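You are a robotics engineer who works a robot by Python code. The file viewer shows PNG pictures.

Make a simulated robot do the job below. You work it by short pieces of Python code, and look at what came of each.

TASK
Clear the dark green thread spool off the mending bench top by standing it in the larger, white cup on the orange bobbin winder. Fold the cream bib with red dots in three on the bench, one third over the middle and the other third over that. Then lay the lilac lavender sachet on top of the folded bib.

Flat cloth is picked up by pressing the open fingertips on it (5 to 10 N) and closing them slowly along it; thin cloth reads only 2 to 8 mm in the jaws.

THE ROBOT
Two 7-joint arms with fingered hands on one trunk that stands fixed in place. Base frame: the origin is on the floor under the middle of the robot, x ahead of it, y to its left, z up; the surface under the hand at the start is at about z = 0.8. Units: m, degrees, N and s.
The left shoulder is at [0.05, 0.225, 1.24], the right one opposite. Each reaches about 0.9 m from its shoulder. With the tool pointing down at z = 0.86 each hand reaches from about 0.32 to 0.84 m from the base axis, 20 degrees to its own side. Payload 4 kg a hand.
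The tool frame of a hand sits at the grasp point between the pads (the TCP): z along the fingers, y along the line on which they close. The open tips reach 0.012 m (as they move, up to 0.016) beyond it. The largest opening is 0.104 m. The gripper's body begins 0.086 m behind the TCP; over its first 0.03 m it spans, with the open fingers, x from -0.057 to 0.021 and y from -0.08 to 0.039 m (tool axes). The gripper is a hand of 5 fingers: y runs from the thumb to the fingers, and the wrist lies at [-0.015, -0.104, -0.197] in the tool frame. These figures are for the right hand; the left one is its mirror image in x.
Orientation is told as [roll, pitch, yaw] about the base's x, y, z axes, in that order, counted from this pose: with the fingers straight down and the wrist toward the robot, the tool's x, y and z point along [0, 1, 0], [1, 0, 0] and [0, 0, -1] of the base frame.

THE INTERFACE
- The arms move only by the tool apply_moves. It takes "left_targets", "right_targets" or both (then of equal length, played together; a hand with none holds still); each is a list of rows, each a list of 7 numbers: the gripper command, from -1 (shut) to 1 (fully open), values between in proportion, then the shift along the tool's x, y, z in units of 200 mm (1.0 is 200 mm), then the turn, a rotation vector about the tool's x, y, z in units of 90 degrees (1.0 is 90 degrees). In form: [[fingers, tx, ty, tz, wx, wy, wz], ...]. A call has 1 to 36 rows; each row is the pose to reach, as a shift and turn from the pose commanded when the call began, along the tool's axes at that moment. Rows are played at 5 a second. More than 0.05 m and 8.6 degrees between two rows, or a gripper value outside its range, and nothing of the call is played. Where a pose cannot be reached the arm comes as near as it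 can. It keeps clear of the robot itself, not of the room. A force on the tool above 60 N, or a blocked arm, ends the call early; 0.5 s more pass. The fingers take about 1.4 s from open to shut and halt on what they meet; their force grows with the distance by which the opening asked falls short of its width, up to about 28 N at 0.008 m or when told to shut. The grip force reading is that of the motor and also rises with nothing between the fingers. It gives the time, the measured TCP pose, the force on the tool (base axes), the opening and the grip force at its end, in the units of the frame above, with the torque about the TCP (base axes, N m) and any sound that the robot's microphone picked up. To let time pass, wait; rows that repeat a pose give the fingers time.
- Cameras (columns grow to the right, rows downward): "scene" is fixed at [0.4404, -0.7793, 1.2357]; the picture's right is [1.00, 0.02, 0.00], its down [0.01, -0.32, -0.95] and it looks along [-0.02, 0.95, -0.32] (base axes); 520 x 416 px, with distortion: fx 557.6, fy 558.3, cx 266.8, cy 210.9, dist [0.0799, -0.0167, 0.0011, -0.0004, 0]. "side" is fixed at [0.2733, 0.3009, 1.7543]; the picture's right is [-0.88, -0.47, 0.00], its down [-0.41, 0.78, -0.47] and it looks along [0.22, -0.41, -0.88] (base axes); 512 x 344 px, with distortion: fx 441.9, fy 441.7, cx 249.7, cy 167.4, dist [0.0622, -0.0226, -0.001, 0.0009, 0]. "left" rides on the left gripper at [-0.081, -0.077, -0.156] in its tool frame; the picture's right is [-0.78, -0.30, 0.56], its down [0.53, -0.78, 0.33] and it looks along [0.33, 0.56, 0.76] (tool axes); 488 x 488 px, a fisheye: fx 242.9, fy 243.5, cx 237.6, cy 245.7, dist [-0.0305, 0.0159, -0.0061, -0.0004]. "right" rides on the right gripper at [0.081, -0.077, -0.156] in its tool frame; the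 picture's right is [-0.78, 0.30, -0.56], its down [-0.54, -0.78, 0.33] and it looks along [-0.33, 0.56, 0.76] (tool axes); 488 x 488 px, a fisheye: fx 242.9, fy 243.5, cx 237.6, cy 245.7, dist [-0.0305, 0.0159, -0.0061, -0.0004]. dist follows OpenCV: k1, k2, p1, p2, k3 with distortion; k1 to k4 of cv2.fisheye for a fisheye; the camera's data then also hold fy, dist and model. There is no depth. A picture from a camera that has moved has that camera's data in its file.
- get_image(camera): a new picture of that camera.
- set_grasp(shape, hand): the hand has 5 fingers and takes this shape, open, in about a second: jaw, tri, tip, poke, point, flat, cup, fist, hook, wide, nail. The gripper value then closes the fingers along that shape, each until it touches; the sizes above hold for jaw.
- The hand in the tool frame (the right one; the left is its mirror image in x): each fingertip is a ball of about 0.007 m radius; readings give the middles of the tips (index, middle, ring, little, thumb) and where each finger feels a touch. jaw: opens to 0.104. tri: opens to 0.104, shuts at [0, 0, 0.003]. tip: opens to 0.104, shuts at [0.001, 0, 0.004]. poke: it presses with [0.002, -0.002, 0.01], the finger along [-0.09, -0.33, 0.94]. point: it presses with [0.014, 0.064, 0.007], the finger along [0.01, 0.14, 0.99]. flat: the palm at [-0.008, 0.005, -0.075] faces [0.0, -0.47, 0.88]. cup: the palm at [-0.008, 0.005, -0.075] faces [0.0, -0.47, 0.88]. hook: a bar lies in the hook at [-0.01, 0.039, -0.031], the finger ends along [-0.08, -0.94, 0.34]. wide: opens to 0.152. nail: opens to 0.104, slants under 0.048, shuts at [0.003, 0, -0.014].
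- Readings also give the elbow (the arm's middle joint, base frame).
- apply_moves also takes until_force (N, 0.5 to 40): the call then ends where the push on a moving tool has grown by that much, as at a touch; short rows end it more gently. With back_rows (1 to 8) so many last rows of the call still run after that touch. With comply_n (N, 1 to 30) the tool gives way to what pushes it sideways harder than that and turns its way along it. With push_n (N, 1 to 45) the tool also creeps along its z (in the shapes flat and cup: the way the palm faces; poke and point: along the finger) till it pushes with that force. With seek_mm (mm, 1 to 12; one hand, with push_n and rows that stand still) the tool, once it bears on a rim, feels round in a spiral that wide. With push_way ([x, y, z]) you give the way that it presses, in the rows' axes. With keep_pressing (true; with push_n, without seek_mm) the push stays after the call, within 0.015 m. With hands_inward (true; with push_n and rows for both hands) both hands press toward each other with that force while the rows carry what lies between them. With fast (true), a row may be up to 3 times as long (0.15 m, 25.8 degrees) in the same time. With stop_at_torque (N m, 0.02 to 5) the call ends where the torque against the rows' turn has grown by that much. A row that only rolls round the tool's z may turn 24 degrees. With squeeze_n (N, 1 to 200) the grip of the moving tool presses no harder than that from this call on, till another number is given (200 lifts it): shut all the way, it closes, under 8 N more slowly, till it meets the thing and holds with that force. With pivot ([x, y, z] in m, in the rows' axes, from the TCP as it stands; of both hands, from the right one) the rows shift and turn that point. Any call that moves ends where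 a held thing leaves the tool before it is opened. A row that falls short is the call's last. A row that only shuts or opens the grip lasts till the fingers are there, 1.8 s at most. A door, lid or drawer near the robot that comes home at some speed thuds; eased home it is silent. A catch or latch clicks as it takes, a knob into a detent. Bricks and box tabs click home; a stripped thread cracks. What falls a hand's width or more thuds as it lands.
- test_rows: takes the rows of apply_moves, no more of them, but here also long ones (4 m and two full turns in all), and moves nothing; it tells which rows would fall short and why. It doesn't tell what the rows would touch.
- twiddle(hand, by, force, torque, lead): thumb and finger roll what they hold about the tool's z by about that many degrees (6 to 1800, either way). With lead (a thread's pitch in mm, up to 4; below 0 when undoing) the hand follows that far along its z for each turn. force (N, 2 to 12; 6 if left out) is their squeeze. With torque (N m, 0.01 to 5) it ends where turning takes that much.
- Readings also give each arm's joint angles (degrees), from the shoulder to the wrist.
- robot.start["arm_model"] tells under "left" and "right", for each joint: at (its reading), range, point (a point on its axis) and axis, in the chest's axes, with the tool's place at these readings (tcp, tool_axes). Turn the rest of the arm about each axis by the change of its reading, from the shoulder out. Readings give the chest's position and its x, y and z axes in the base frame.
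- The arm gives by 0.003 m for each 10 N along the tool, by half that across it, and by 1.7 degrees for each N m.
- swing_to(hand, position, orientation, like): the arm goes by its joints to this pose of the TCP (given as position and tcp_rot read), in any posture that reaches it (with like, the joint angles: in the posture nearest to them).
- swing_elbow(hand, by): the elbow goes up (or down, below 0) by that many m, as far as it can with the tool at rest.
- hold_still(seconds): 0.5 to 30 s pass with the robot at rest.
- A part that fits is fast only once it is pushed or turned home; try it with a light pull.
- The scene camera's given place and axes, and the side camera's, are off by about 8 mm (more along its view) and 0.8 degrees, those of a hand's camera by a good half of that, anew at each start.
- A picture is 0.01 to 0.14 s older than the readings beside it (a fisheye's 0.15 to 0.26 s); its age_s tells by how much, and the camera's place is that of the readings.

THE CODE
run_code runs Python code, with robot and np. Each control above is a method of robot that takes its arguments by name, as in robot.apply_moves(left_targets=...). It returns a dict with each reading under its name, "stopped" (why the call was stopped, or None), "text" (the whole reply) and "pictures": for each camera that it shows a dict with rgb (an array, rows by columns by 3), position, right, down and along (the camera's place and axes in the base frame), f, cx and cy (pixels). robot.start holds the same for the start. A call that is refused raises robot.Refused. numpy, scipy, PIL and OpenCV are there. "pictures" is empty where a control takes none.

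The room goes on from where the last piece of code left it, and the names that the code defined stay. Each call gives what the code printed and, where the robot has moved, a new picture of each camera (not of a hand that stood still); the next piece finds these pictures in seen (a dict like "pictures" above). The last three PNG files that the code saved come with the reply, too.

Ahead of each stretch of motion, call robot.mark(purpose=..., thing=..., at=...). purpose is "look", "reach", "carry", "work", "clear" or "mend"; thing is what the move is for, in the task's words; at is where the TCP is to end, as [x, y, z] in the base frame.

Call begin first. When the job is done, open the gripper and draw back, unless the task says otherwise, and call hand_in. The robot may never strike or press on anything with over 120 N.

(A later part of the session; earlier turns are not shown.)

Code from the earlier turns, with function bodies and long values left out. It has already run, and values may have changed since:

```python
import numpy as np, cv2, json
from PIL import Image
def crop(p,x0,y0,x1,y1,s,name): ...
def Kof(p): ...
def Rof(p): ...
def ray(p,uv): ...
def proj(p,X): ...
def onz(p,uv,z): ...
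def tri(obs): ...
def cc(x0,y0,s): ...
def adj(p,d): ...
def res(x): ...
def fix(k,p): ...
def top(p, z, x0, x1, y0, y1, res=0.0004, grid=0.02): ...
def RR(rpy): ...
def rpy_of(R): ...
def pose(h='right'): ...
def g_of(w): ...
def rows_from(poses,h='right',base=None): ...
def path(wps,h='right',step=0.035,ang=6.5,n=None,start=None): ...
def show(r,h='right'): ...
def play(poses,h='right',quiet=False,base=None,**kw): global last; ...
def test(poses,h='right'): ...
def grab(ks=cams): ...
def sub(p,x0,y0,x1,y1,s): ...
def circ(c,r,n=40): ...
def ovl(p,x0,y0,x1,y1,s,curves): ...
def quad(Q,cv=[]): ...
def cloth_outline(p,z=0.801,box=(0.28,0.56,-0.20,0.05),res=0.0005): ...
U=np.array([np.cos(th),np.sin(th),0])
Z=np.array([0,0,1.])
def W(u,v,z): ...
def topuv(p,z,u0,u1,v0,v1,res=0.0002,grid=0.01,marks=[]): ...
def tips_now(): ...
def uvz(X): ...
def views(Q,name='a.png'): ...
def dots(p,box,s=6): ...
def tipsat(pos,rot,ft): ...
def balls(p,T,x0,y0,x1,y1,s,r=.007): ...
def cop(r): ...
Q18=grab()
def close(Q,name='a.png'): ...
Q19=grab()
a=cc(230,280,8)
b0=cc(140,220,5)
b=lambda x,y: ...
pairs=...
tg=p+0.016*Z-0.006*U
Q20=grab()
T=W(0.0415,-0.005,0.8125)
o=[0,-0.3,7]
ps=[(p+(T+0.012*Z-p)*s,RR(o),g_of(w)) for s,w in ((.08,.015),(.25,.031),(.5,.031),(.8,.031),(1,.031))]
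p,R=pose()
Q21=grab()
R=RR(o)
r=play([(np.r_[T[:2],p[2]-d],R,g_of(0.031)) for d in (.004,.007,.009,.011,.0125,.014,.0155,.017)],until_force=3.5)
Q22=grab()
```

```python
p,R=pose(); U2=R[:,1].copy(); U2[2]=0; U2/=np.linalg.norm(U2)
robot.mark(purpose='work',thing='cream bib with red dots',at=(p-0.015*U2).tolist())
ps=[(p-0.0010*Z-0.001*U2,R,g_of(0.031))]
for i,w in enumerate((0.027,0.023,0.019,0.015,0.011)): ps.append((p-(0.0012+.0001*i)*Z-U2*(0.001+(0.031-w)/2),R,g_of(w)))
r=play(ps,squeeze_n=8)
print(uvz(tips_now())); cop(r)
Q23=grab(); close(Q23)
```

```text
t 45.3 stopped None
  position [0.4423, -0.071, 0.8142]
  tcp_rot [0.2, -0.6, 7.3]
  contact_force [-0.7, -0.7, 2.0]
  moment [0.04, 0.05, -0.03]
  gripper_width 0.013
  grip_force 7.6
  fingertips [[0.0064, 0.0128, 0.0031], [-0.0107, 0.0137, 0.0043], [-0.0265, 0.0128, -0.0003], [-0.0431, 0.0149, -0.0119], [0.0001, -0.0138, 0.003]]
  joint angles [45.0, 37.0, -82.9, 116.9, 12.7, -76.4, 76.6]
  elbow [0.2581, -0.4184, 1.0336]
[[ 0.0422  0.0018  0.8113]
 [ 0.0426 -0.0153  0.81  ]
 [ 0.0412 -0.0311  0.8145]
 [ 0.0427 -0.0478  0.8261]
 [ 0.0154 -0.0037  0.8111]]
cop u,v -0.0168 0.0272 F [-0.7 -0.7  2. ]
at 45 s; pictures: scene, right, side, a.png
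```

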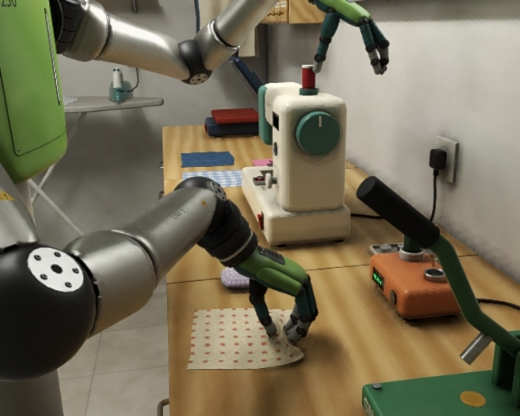

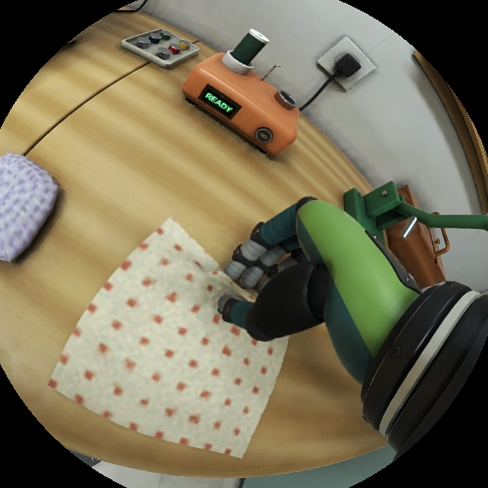

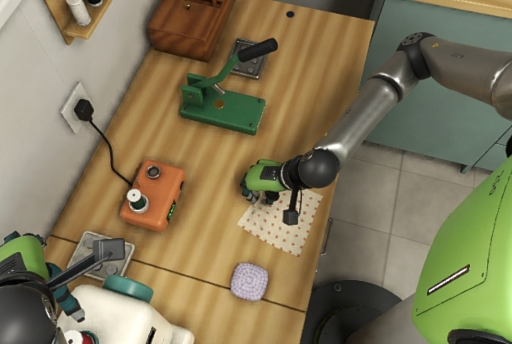

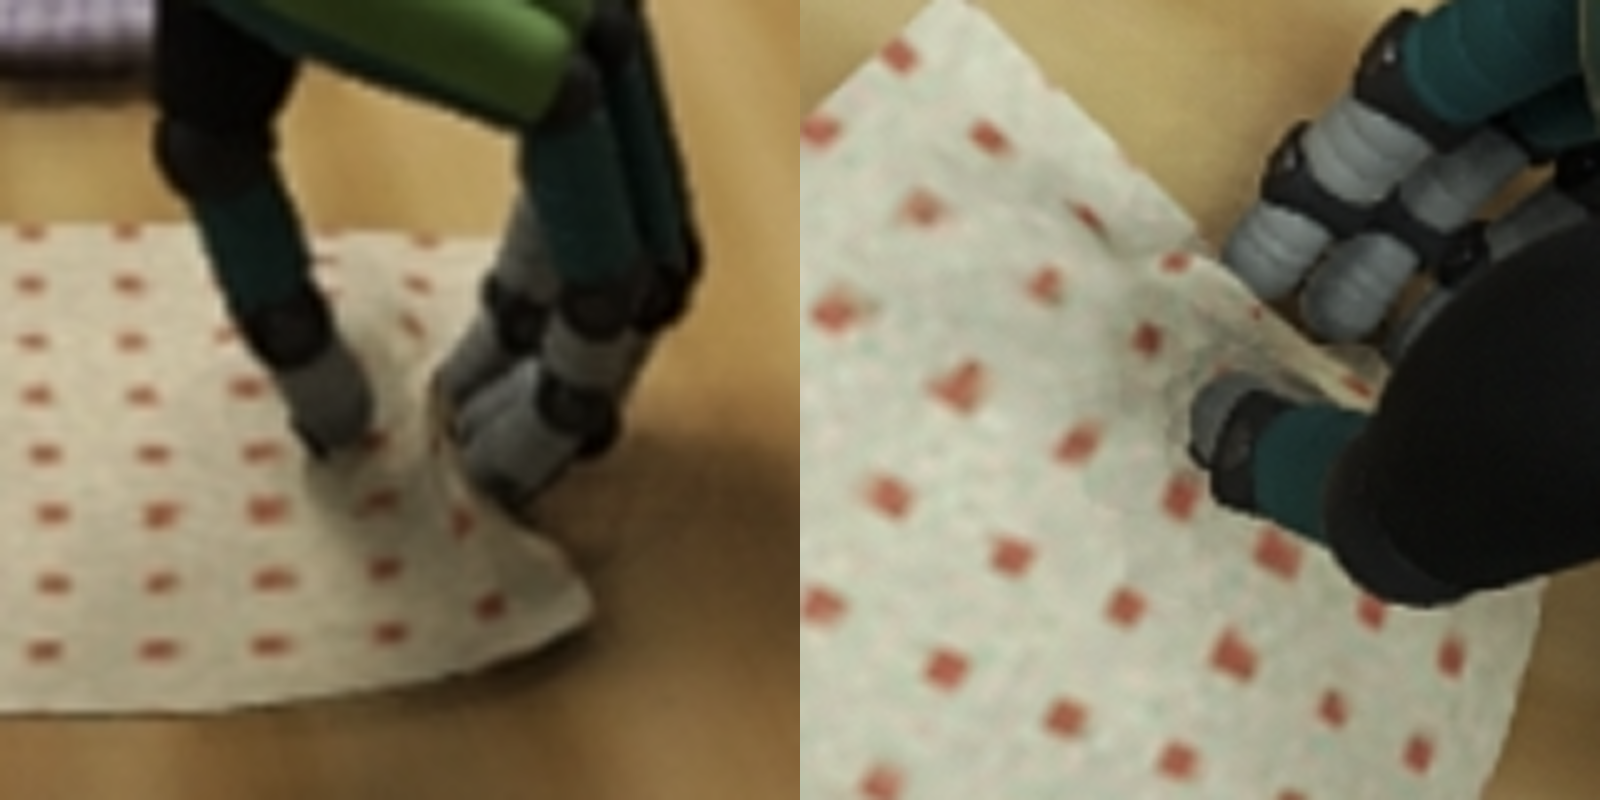

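```python
p,R=pose()
ps=[(p-0.0005*Z-0.002*U2,R,g_of(0.006)),(p-0.001*Z-0.004*U2,R,-1),(p-0.001*Z-0.004*U2,R,-1)]
r=play(ps,squeeze_n=8)
print(uvz(tips_now())); cop(r)
Q24=grab(); close(Q24)
```

```text
t 46.5 stopped None
  position [0.4391, -0.0712, 0.8118]
  tcp_rot [0.2, -0.6, 7.2]
  contact_force [0.3, -0.9, 2.1]
  moment [0.03, -0.01, 0.0]
  gripper_width 0.0075
  grip_force 8.0
  fingertips [[0.0065, 0.0088, 0.0034], [-0.011, 0.0103, 0.0032], [-0.0276, 0.0058, 0.0], [-0.0432, 0.0079, -0.0121], [0.0003, -0.0055, 0.0014]]
  joint angles [44.6, 37.1, -83.0, 117.2, 12.2, -76.6, 76.8]
  elbow [0.2561, -0.4189, 1.036]
  right_touch [[0.0108, 0.0088, 0.0112], None, None, None, None]
[[ 0.035   0.0023  0.8085]
 [ 0.036  -0.0152  0.8087]
 [ 0.0309 -0.0317  0.8118]
 [ 0.0324 -0.0474  0.8238]
 [ 0.0205 -0.0034  0.8103]]
cop u,v 0.006 0.0187 F [ 0.3 -0.9  2.1]
at 47 s; pictures: scene, right, side, a.png
```

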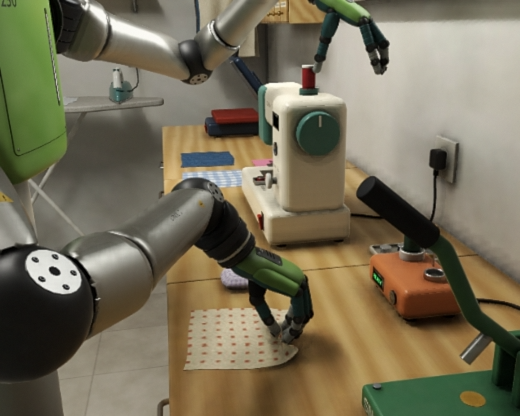

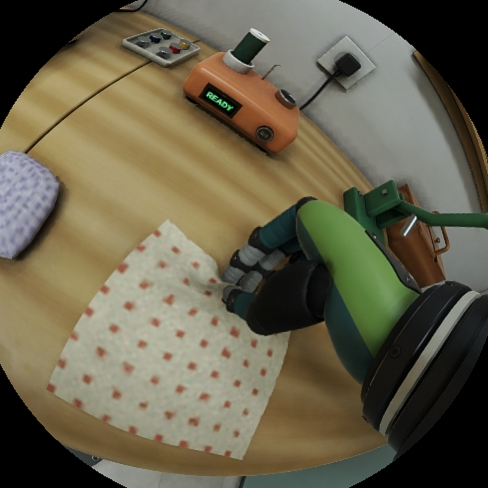

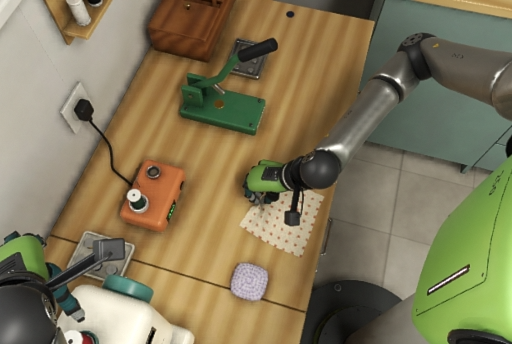

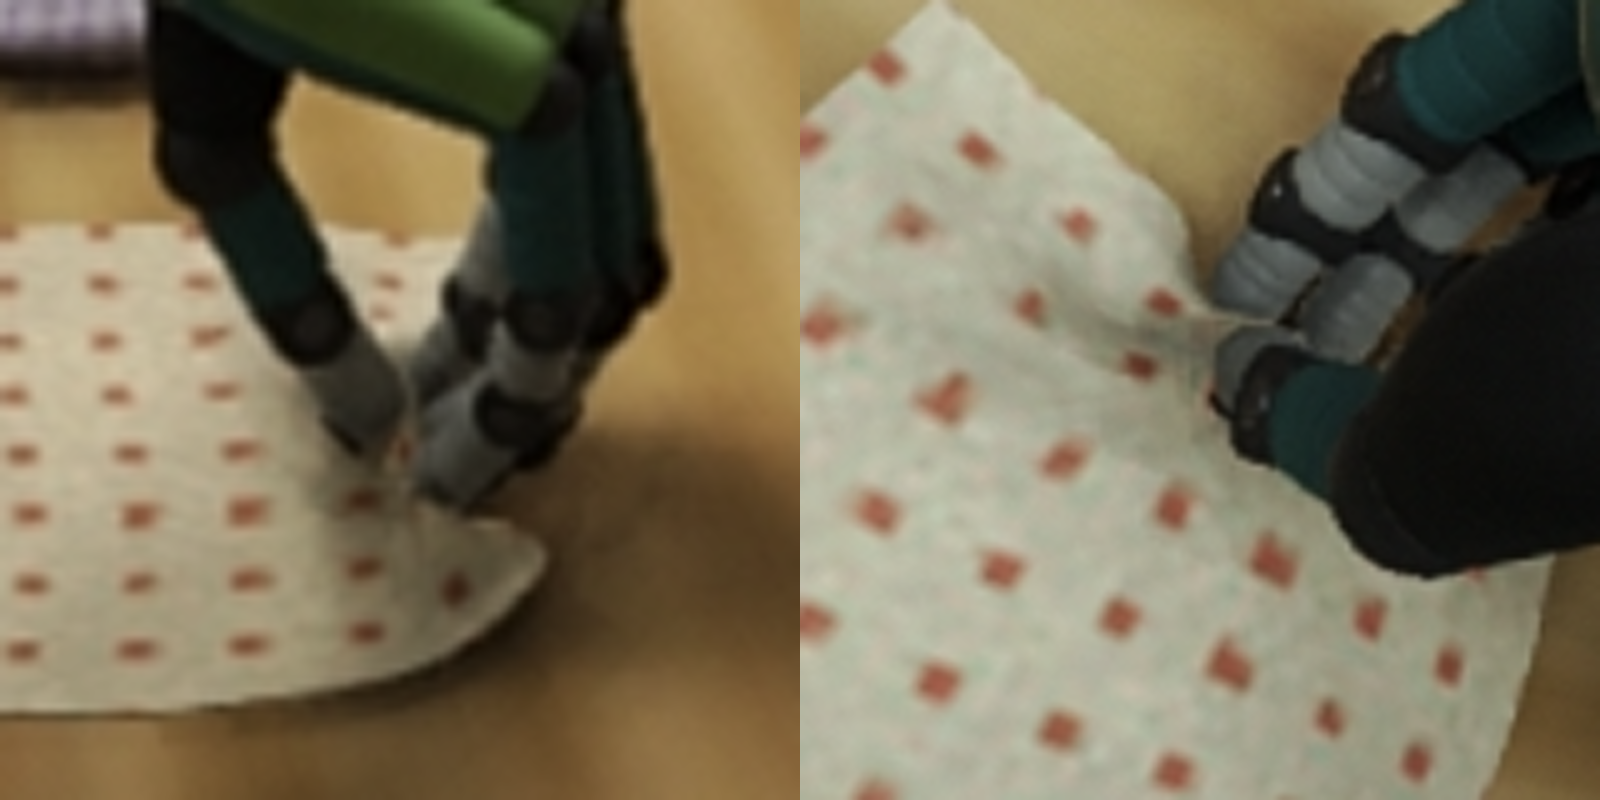

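```python
p,R=pose()
tg=p+0.024*Z+0.036*U2
robot.mark(purpose='work',thing='cream bib with red dots',at=tg.tolist())
ps=path([(p+0.010*Z+0.006*U2,R,-1),(tg,R,-1)],step=0.009)
r=play(ps)
print(uvz(tips_now()))
Q25=grab()
def close(Q,name='a.png'):
    Image.fromarray(np.hstack([sub(Q['scene'],175,265,335,385,6),sub(Q['right'],80,210,320,450,3)])).save(name)
close(Q25)
```

```text
t 48.6 stopped None
  position [0.473, -0.0685, 0.8334]
  tcp_rot [0.1, -0.6, 7.3]
  contact_force [0.0, 1.0, 0.2]
  moment [0.01, -0.01, 0.05]
  gripper_width 0.0074
  grip_force 7.7
  fingertips [[0.0065, 0.0088, 0.0034], [-0.011, 0.0103, 0.0032], [-0.0276, 0.0058, 0.0], [-0.0432, 0.0079, -0.0121], [0.0003, -0.0055, 0.0014]]
  joint angles [48.1, 35.5, -80.0, 114.1, 17.6, -76.4, 73.1]
  elbow [0.2709, -0.4121, 1.0449]
[[ 0.0689 -0.0003  0.8301]
 [ 0.0699 -0.0178  0.8303]
 [ 0.0649 -0.0343  0.8334]
 [ 0.0664 -0.05    0.8455]
 [ 0.0544 -0.0061  0.8319]]
at 49 s; pictures: scene, right, side, a.png
```

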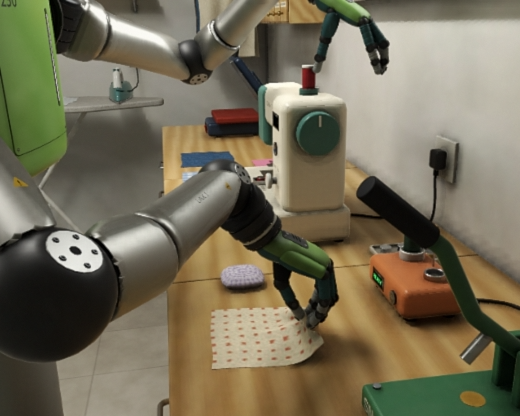

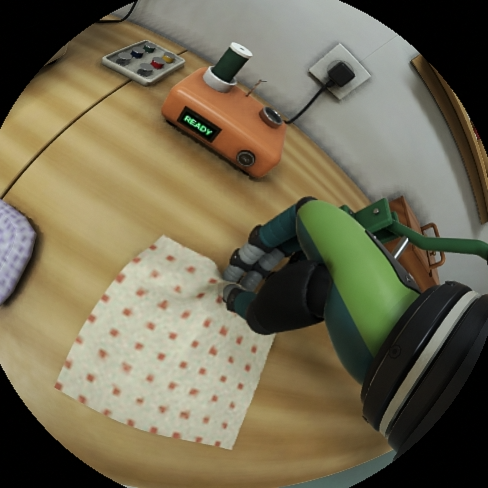

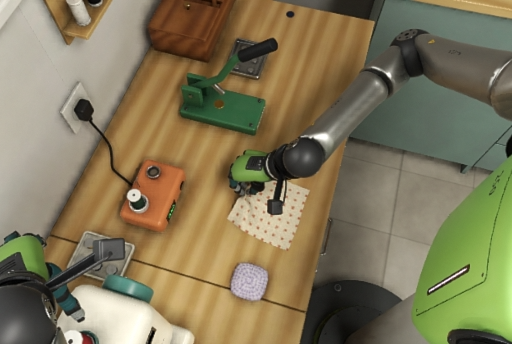

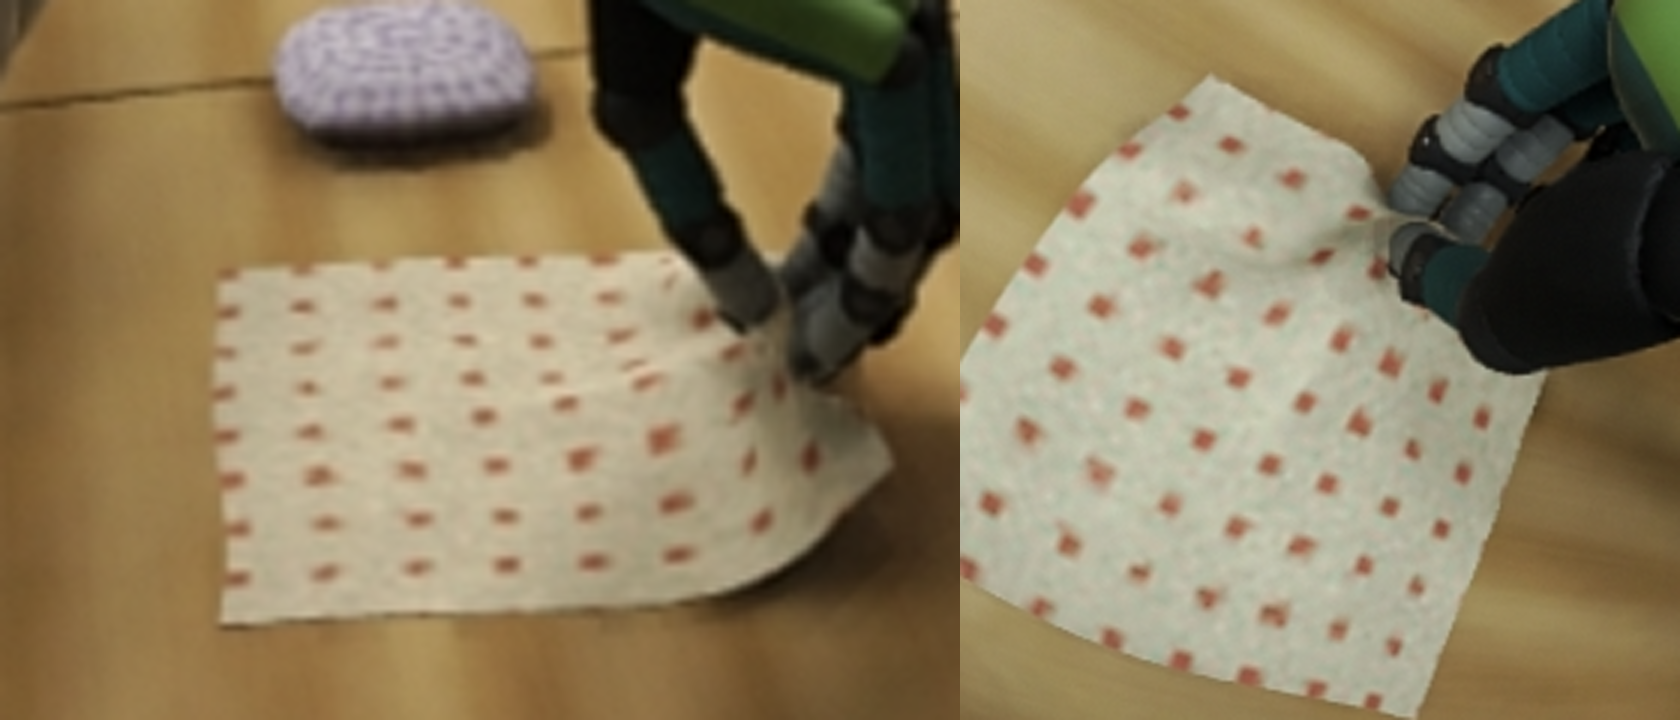

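```python
Image.fromarray(np.hstack([topuv(Q25['right'],0.8005,-.10,.11,-.1,.1,res=.00025,grid=.02,marks=tips_now()),topuv(Q25['scene'],0.8005,-.10,.11,-.1,.1,res=.00025,grid=.02)])).save('a.png')
Image.fromarray(np.hstack([sub(Q25['side'],210,160,320,260,7),sub(Q25['left'],400,160,488,260,7)])).save('c.png')
Image.fromarray(np.hstack([sub(Q25['scene'],265,295,335,365,11),sub(Q25['right'],180,250,257,327,10)])).save('b.png')
```

```text
at 49 s; pictures: a.png, c.png, b.png
```

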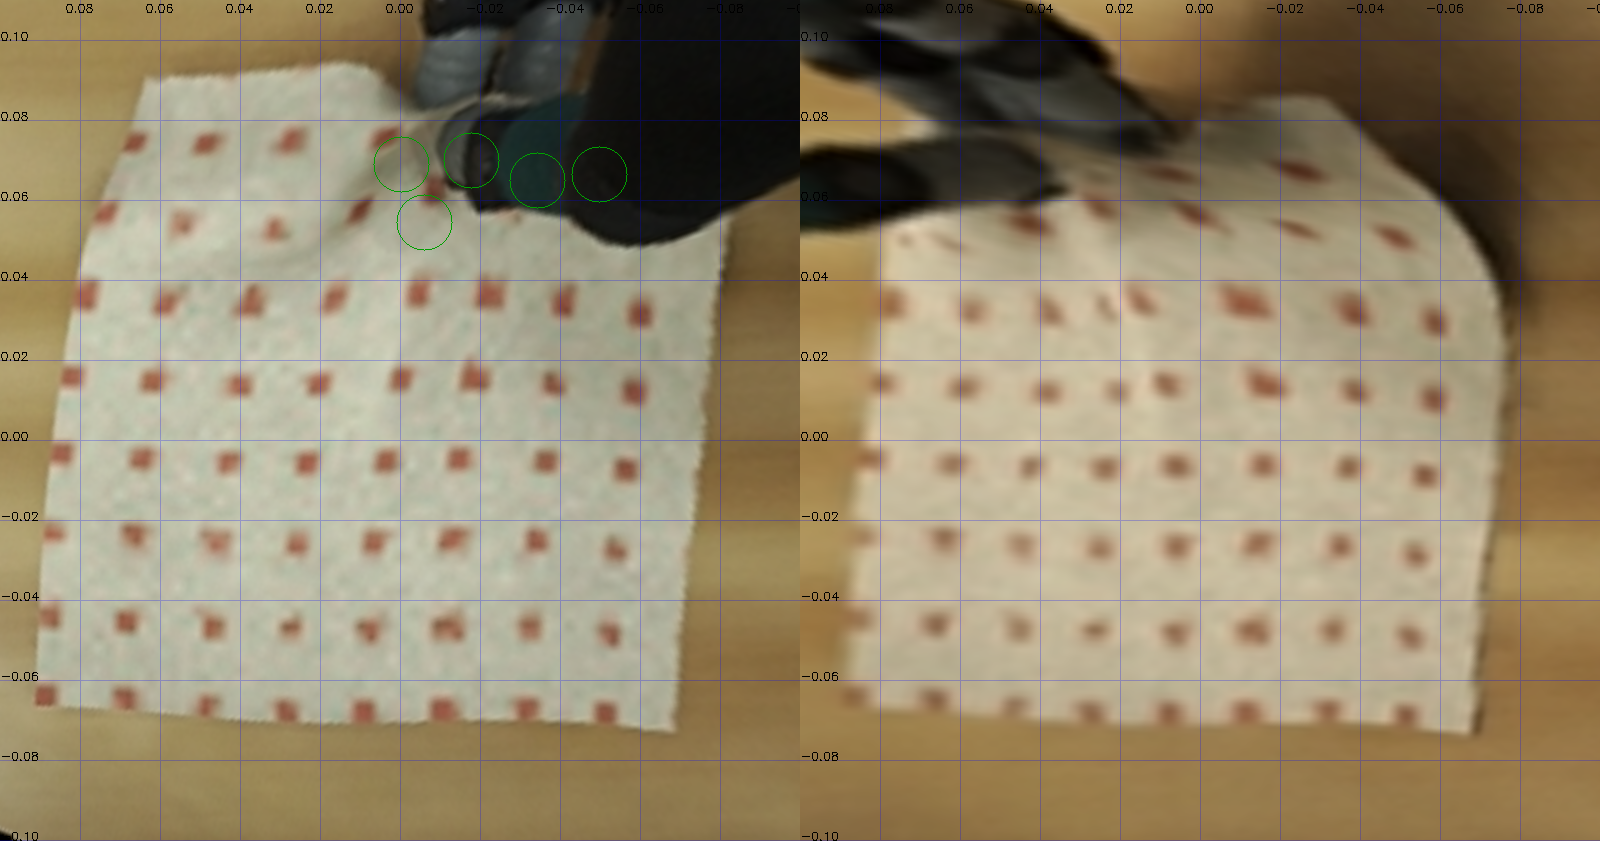

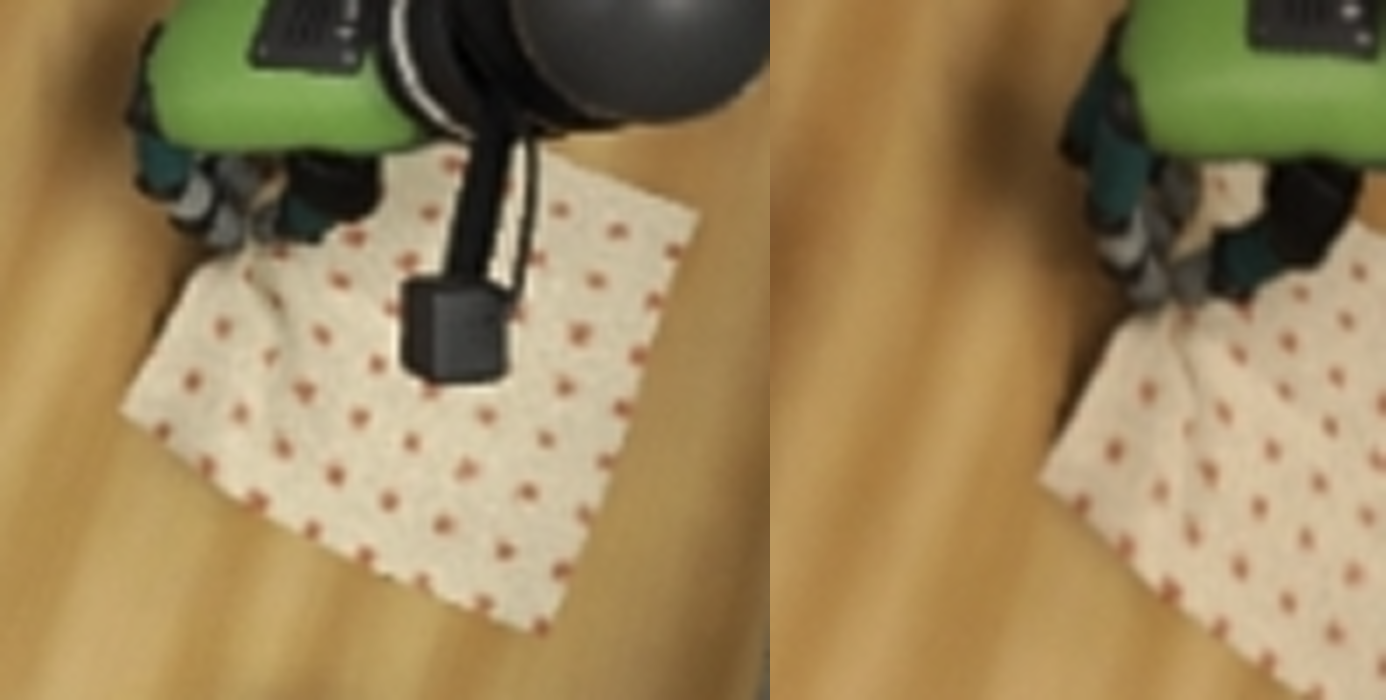

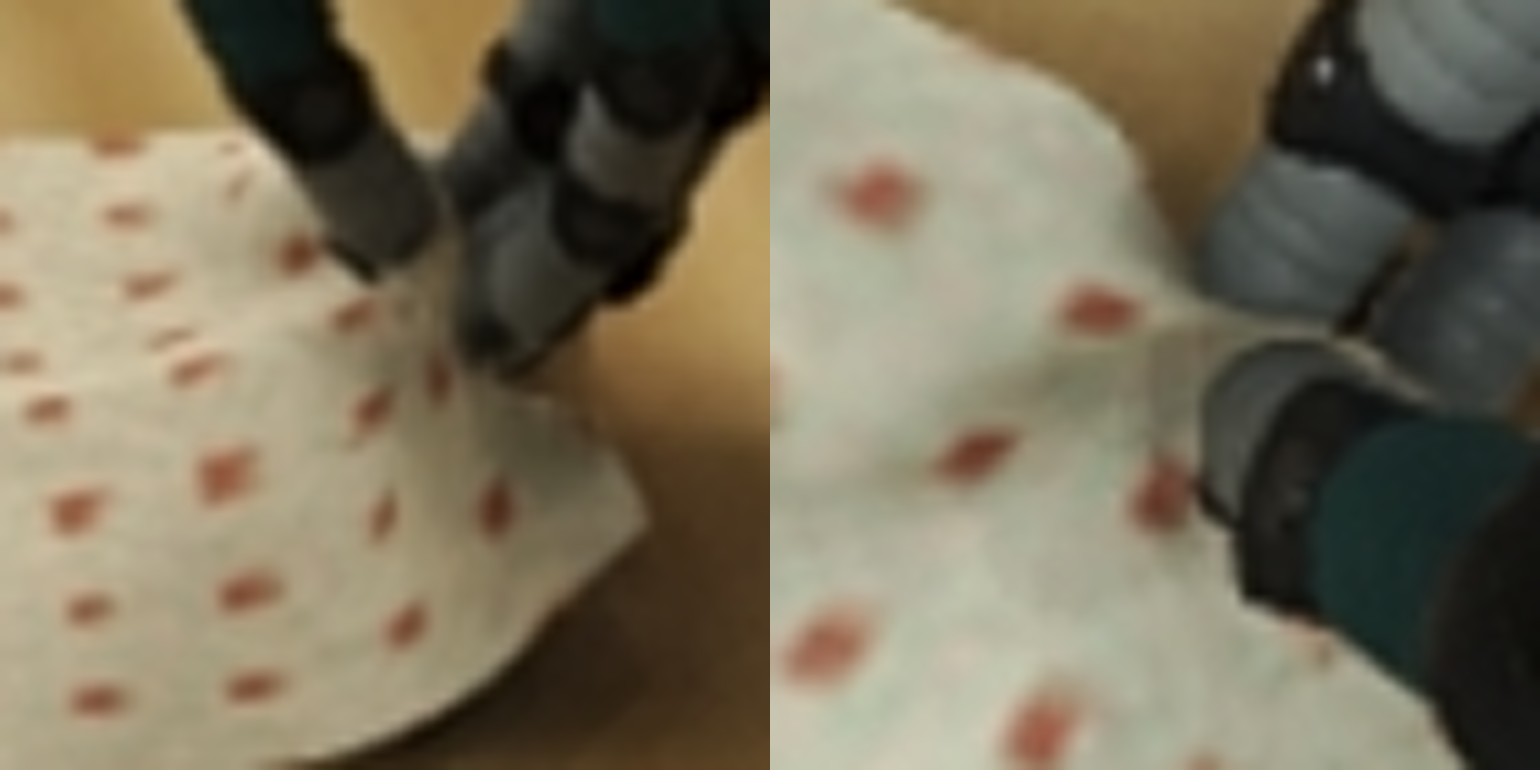

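```python
wps=[(W(0.047,-0.003,0.855),[0,-10,7],-1),(W(0.018,0.0,0.864),[0,-25,7],-1),(W(-0.008,0.001,0.852),[0,-38,7],-1)]
ps=path(wps,step=0.012,ang=5)
test(ps)
robot.mark(purpose='work',thing='cream bib with red dots',at=wps[-1][0].tolist())
r=play(ps)
print(uvz(tips_now()))
Q26=grab(); close(Q26)
```

```text
every row is in reach
right fingertips at the last pose, as now bent (base frame): [[0.414, -0.063, 0.856], [0.417, -0.08, 0.857], [0.414, -0.097, 0.857], [0.41, -0.113, 0.867], [0.403, -0.071, 0.849]]
t 54.3 stopped None
  position [0.406, -0.0714, 0.8517]
  tcp_rot [-0.1, -37.9, 7.0]
  contact_force [0.0, 0.1, 0.0]
  moment [-0.01, 0.01, 0.02]
  gripper_width 0.0074
  grip_force 7.9
  fingertips [[0.0065, 0.0088, 0.0034], [-0.011, 0.0103, 0.0032], [-0.0276, 0.0058, 0.0], [-0.0432, 0.0079, -0.0121], [0.0003, -0.0055, 0.0014]]
  joint angles [32.5, 40.1, -95.2, 124.2, -46.3, -82.1, 95.3]
  elbow [0.1988, -0.4339, 1.0038]
[[ 0.0025  0.0072  0.8544]
 [ 0.003  -0.0103  0.8555]
 [-0.0031 -0.0267  0.8553]
 [-0.0095 -0.042   0.8662]
 [-0.0102  0.0015  0.8472]]
at 54 s; pictures: scene, right, side, a.png
```

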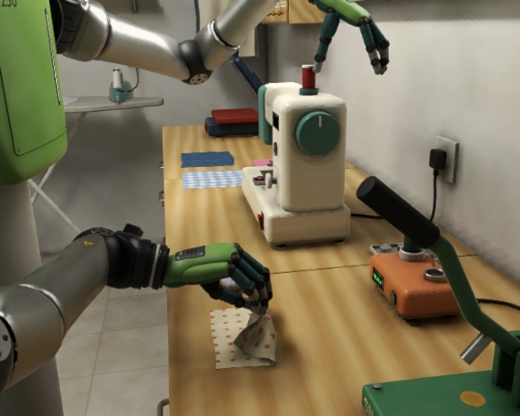

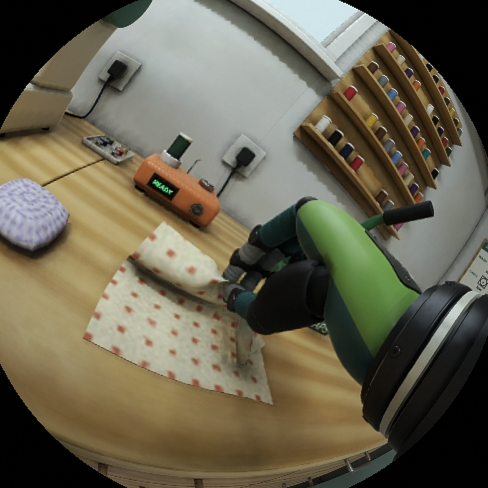

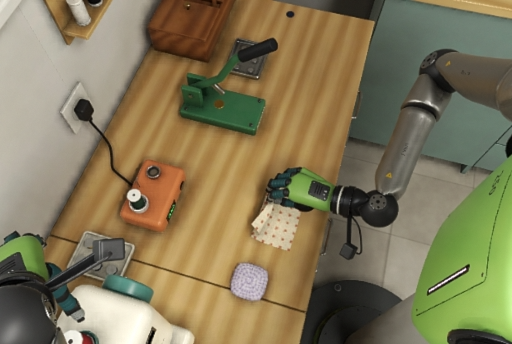

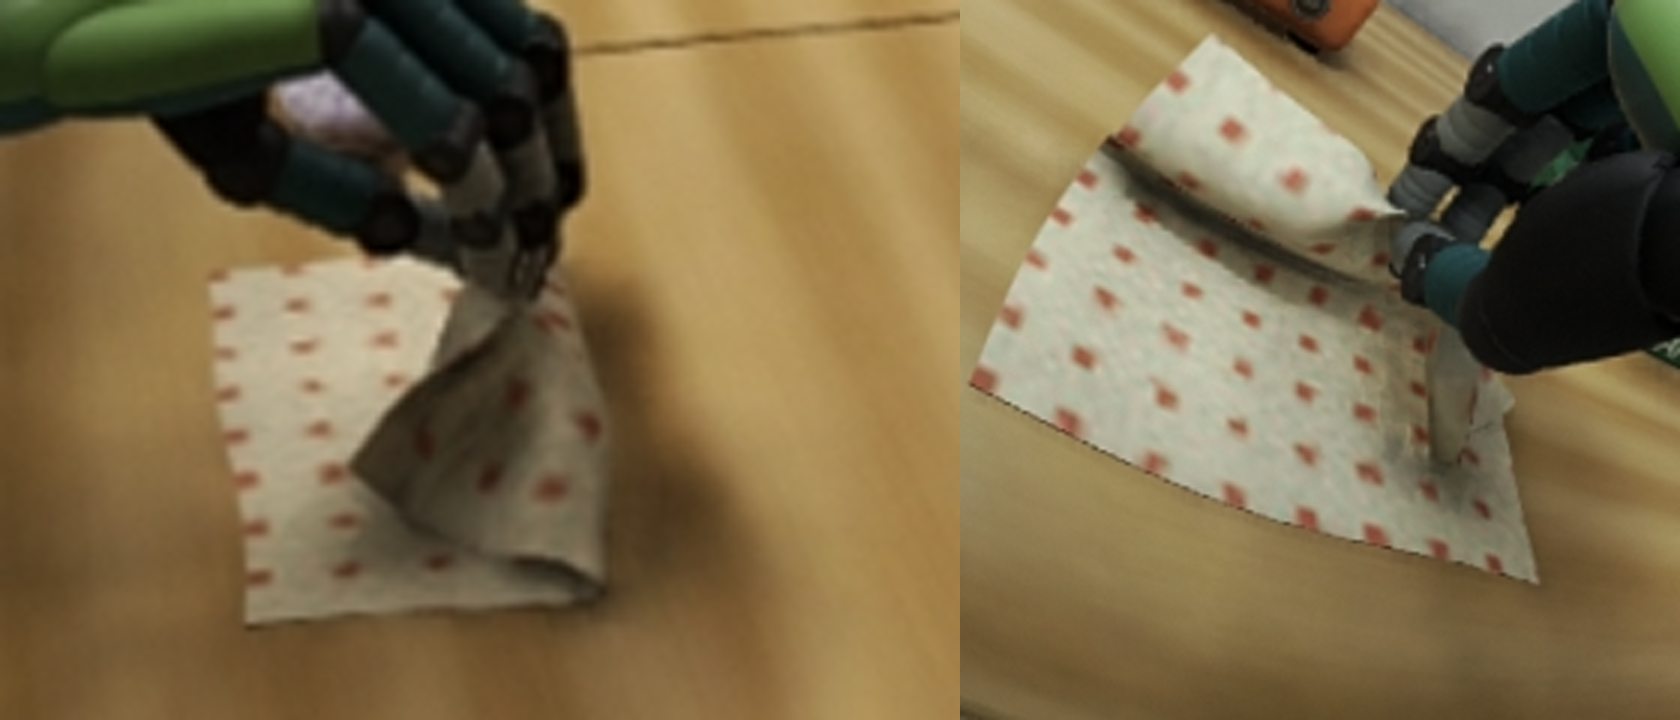

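```python
Image.fromarray(np.hstack([sub(Q26['side'],230,170,320,260,8),sub(Q26['left'],410,170,488,260,8)])).save('c.png')
Image.fromarray(sub(Q26['right'],75,205,295,415,5)).save('b.png')
Image.fromarray(sub(Q26['scene'],200,280,300,380,10)).save('a.png')
```

```text
at 54 s; pictures: c.png, b.png, a.png
```

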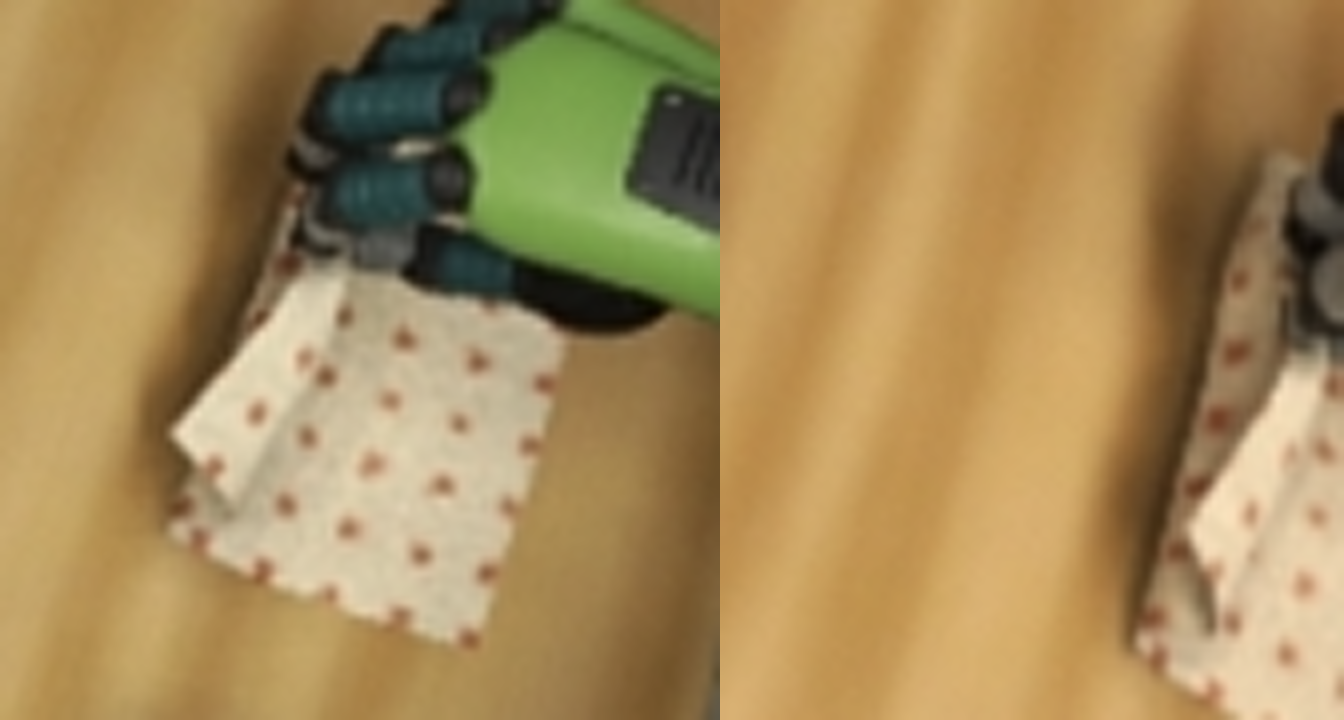

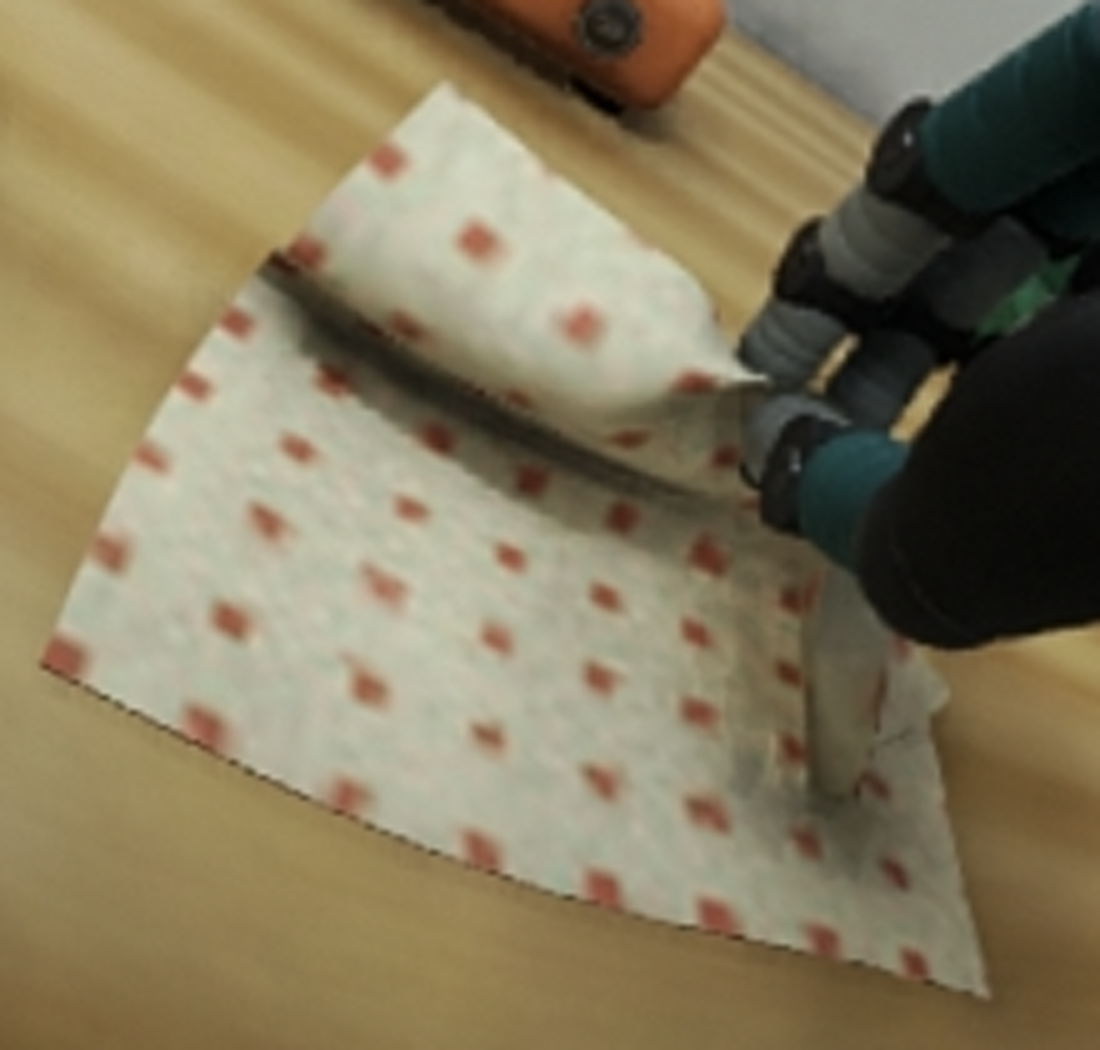

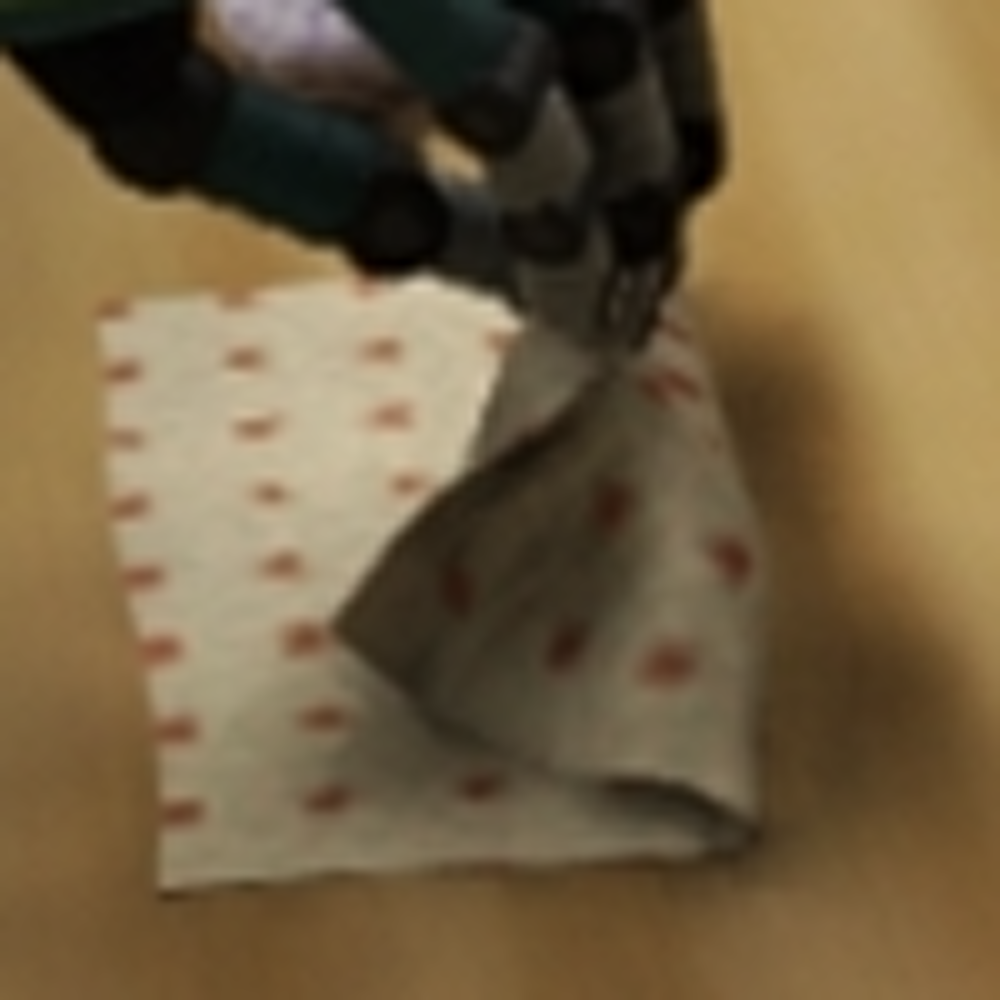

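```python
wps=[(W(-0.022,0.003,0.850),[0,-56,30],-1)]
ps=path(wps,step=0.012,ang=5)
test(ps)
robot.mark(purpose='work',thing='cream bib with red dots',at=wps[-1][0].tolist())
r=play(ps)
print(uvz(tips_now()))
Q27=grab()
def four(Q,name='a.png'):
    Image.fromarray(np.vstack([np.hstack([sub(Q['scene'],195,275,315,380,6),sub(Q['right'],70,200,310,410,3)]),np.hstack([sub(Q['side'],225,170,315,260,8),sub(Q['left'],398,170,488,260,8)])])).save(name)
four(Q27)
```

```text
every row is in reach
right fingertips at the last pose, as now bent (base frame): [[0.394, -0.062, 0.857], [0.403, -0.076, 0.858], [0.407, -0.093, 0.856], [0.407, -0.111, 0.864], [0.389, -0.072, 0.847]]
t 56.5 stopped None
  position [0.3912, -0.072, 0.8518]
  tcp_rot [0.3, -55.8, 29.7]
  contact_force [-0.1, 0.6, -0.2]
  moment [0.0, -0.01, 0.01]
  gripper_width 0.0074
  grip_force 8.1
  fingertips [[0.0065, 0.0088, 0.0034], [-0.011, 0.0103, 0.0032], [-0.0276, 0.0058, 0.0], [-0.0432, 0.0079, -0.0121], [0.0003, -0.0055, 0.0014]]
  joint angles [34.1, 50.3, -103.3, 115.7, -82.4, -62.2, 122.1]
  elbow [0.1797, -0.4816, 1.041]
[[-0.0165  0.0116  0.8572]
 [-0.0096 -0.0045  0.8585]
 [-0.0085 -0.0218  0.8565]
 [-0.0112 -0.0396  0.865 ]
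 [-0.0233  0.0024  0.8465]]
at 57 s; pictures: scene, right, side, a.png
```

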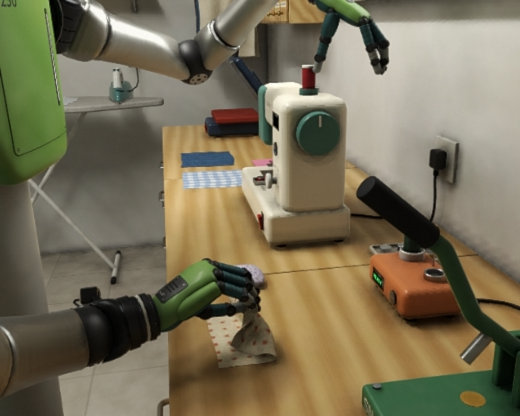

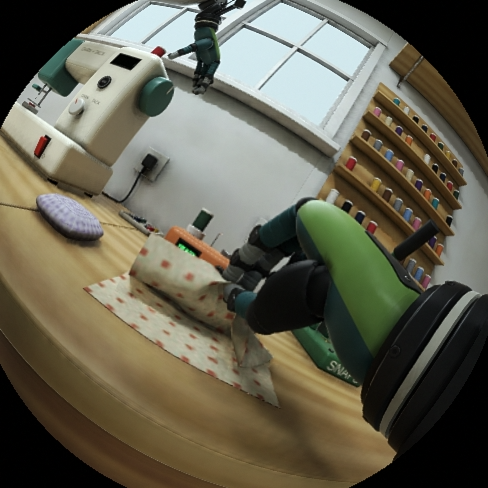

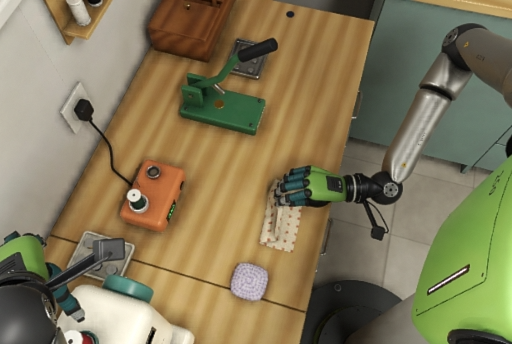

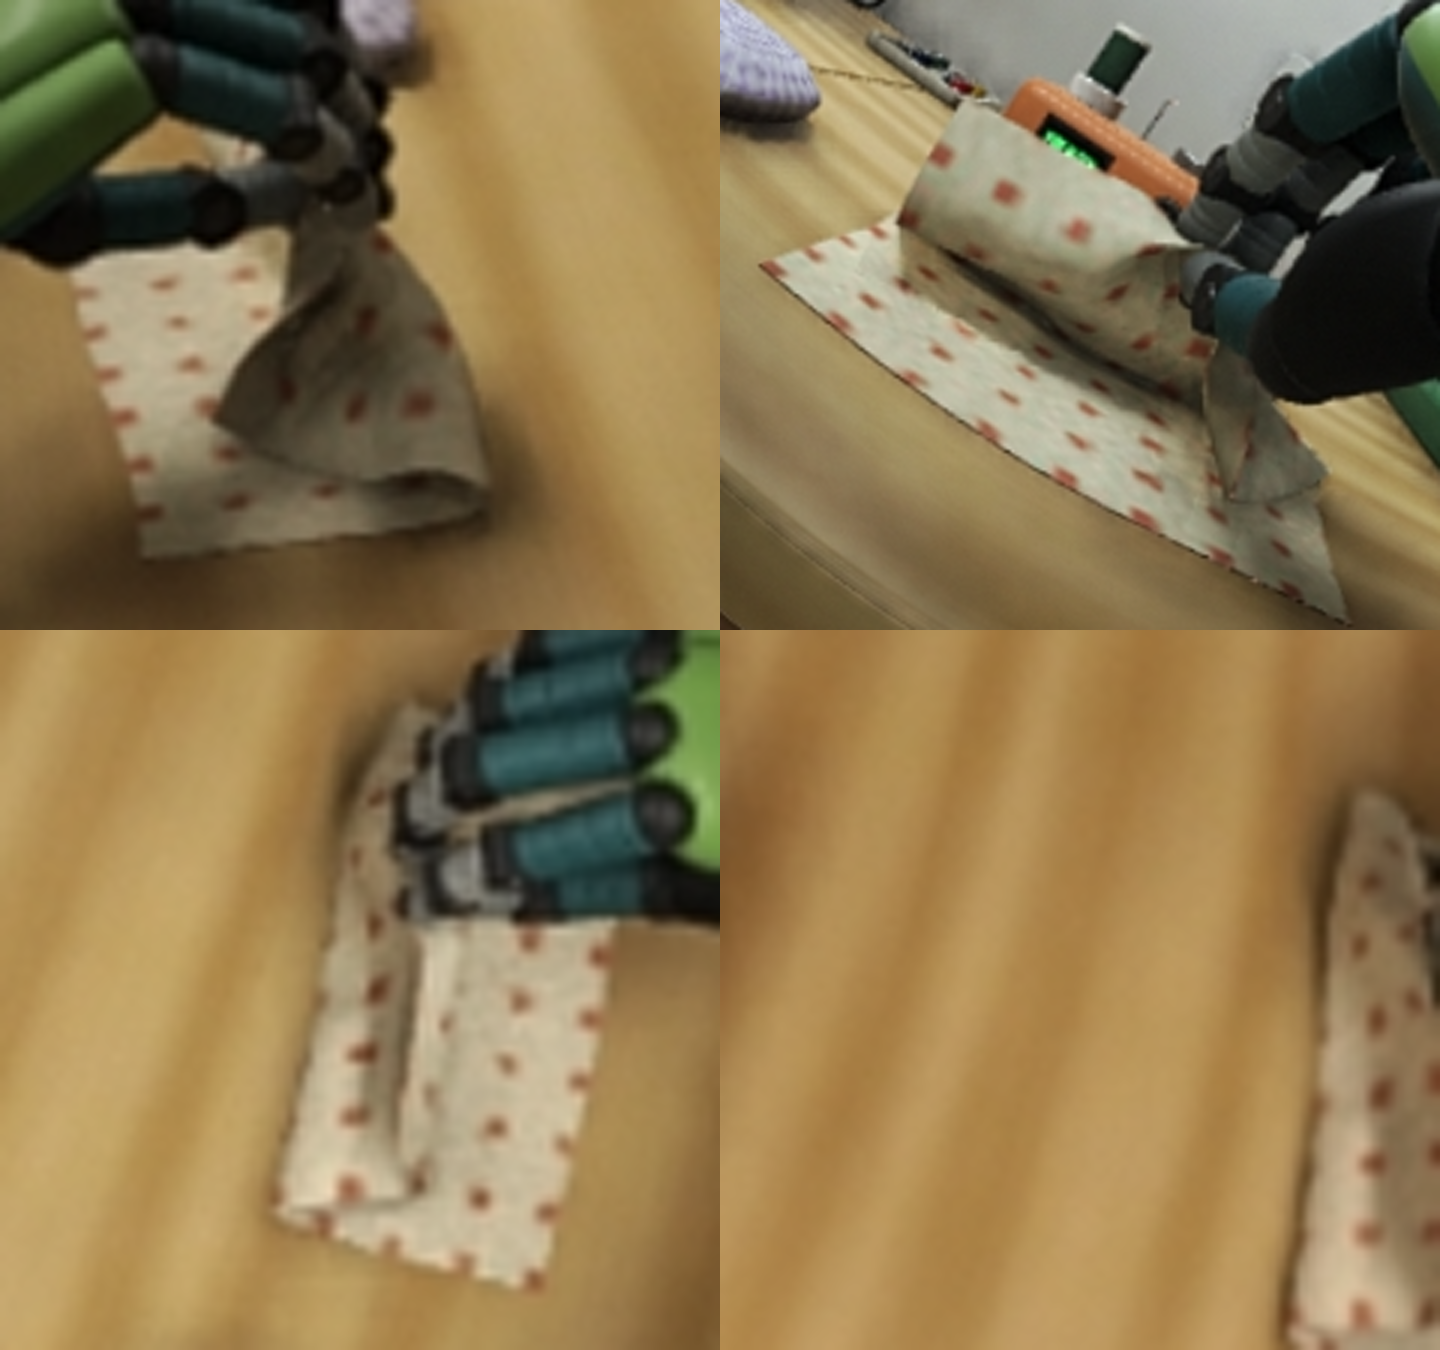

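```python
Image.fromarray(np.hstack([topuv(Q27['side'],0.803,-.10,.08,-.1,.1,res=.00025,grid=.02),topuv(Q27['scene'],0.803,-.10,.08,-.1,.1,res=.00025,grid=.02)])).save('a.png')
s_=cc(195,275,6); r0=cc(70,200,3); r_=lambda x,y:r0(x-720,y); d0=cc(225,170,8); d_=lambda x,y:d0(x,y-630)
for n,ob in {'FLcorner':[(Q27['right'],r_(968,102)),(Q27['side'],d_(400,1135))],'FRcorner':[(Q27['right'],r_(1228,500)),(Q27['scene'],s_(215,420))],
 'NL':[(Q27['right'],r_(758,265)),(Q27['side'],d_(543,1290))],'NR':[(Q27['right'],r_(1348,622)),(Q27['scene'],s_(142,558))],
 'foldR':[(Q27['scene'],s_(487,495)),(Q27['side'],d_(412,703))],'r2c0':[(Q27['right'],r_(908,217)),(Q27['side'],d_(420,1180))]}.items():
    X,e=tri(ob); print(n,uvz(X)[0],e)
```

```text
FLcorner [-0.0307  0.0813  0.8545] [array([3.2, 0.8]), array([0.1, 1.3])]
FRcorner [-0.0452 -0.0293  0.8085] [array([ 0. , -0.7]), array([-0.2,  0.4])]
NL [-0.0777  0.0908  0.801 ] [array([1.6, 0.4]), array([0.2, 0.5])]
NR [-0.0644 -0.0689  0.8015] [array([-0. , -0.3]), array([-0.1,  0.2])]
foldR [ 0.0109 -0.0672  0.8078] [array([-0.9,  0.1]), array([-0.4, -0.2])]
r2c0 [-0.0372  0.0783  0.8204] [array([1.3, 0.3]), array([0.1, 0.5])]
at 57 s; pictures: a.png
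```

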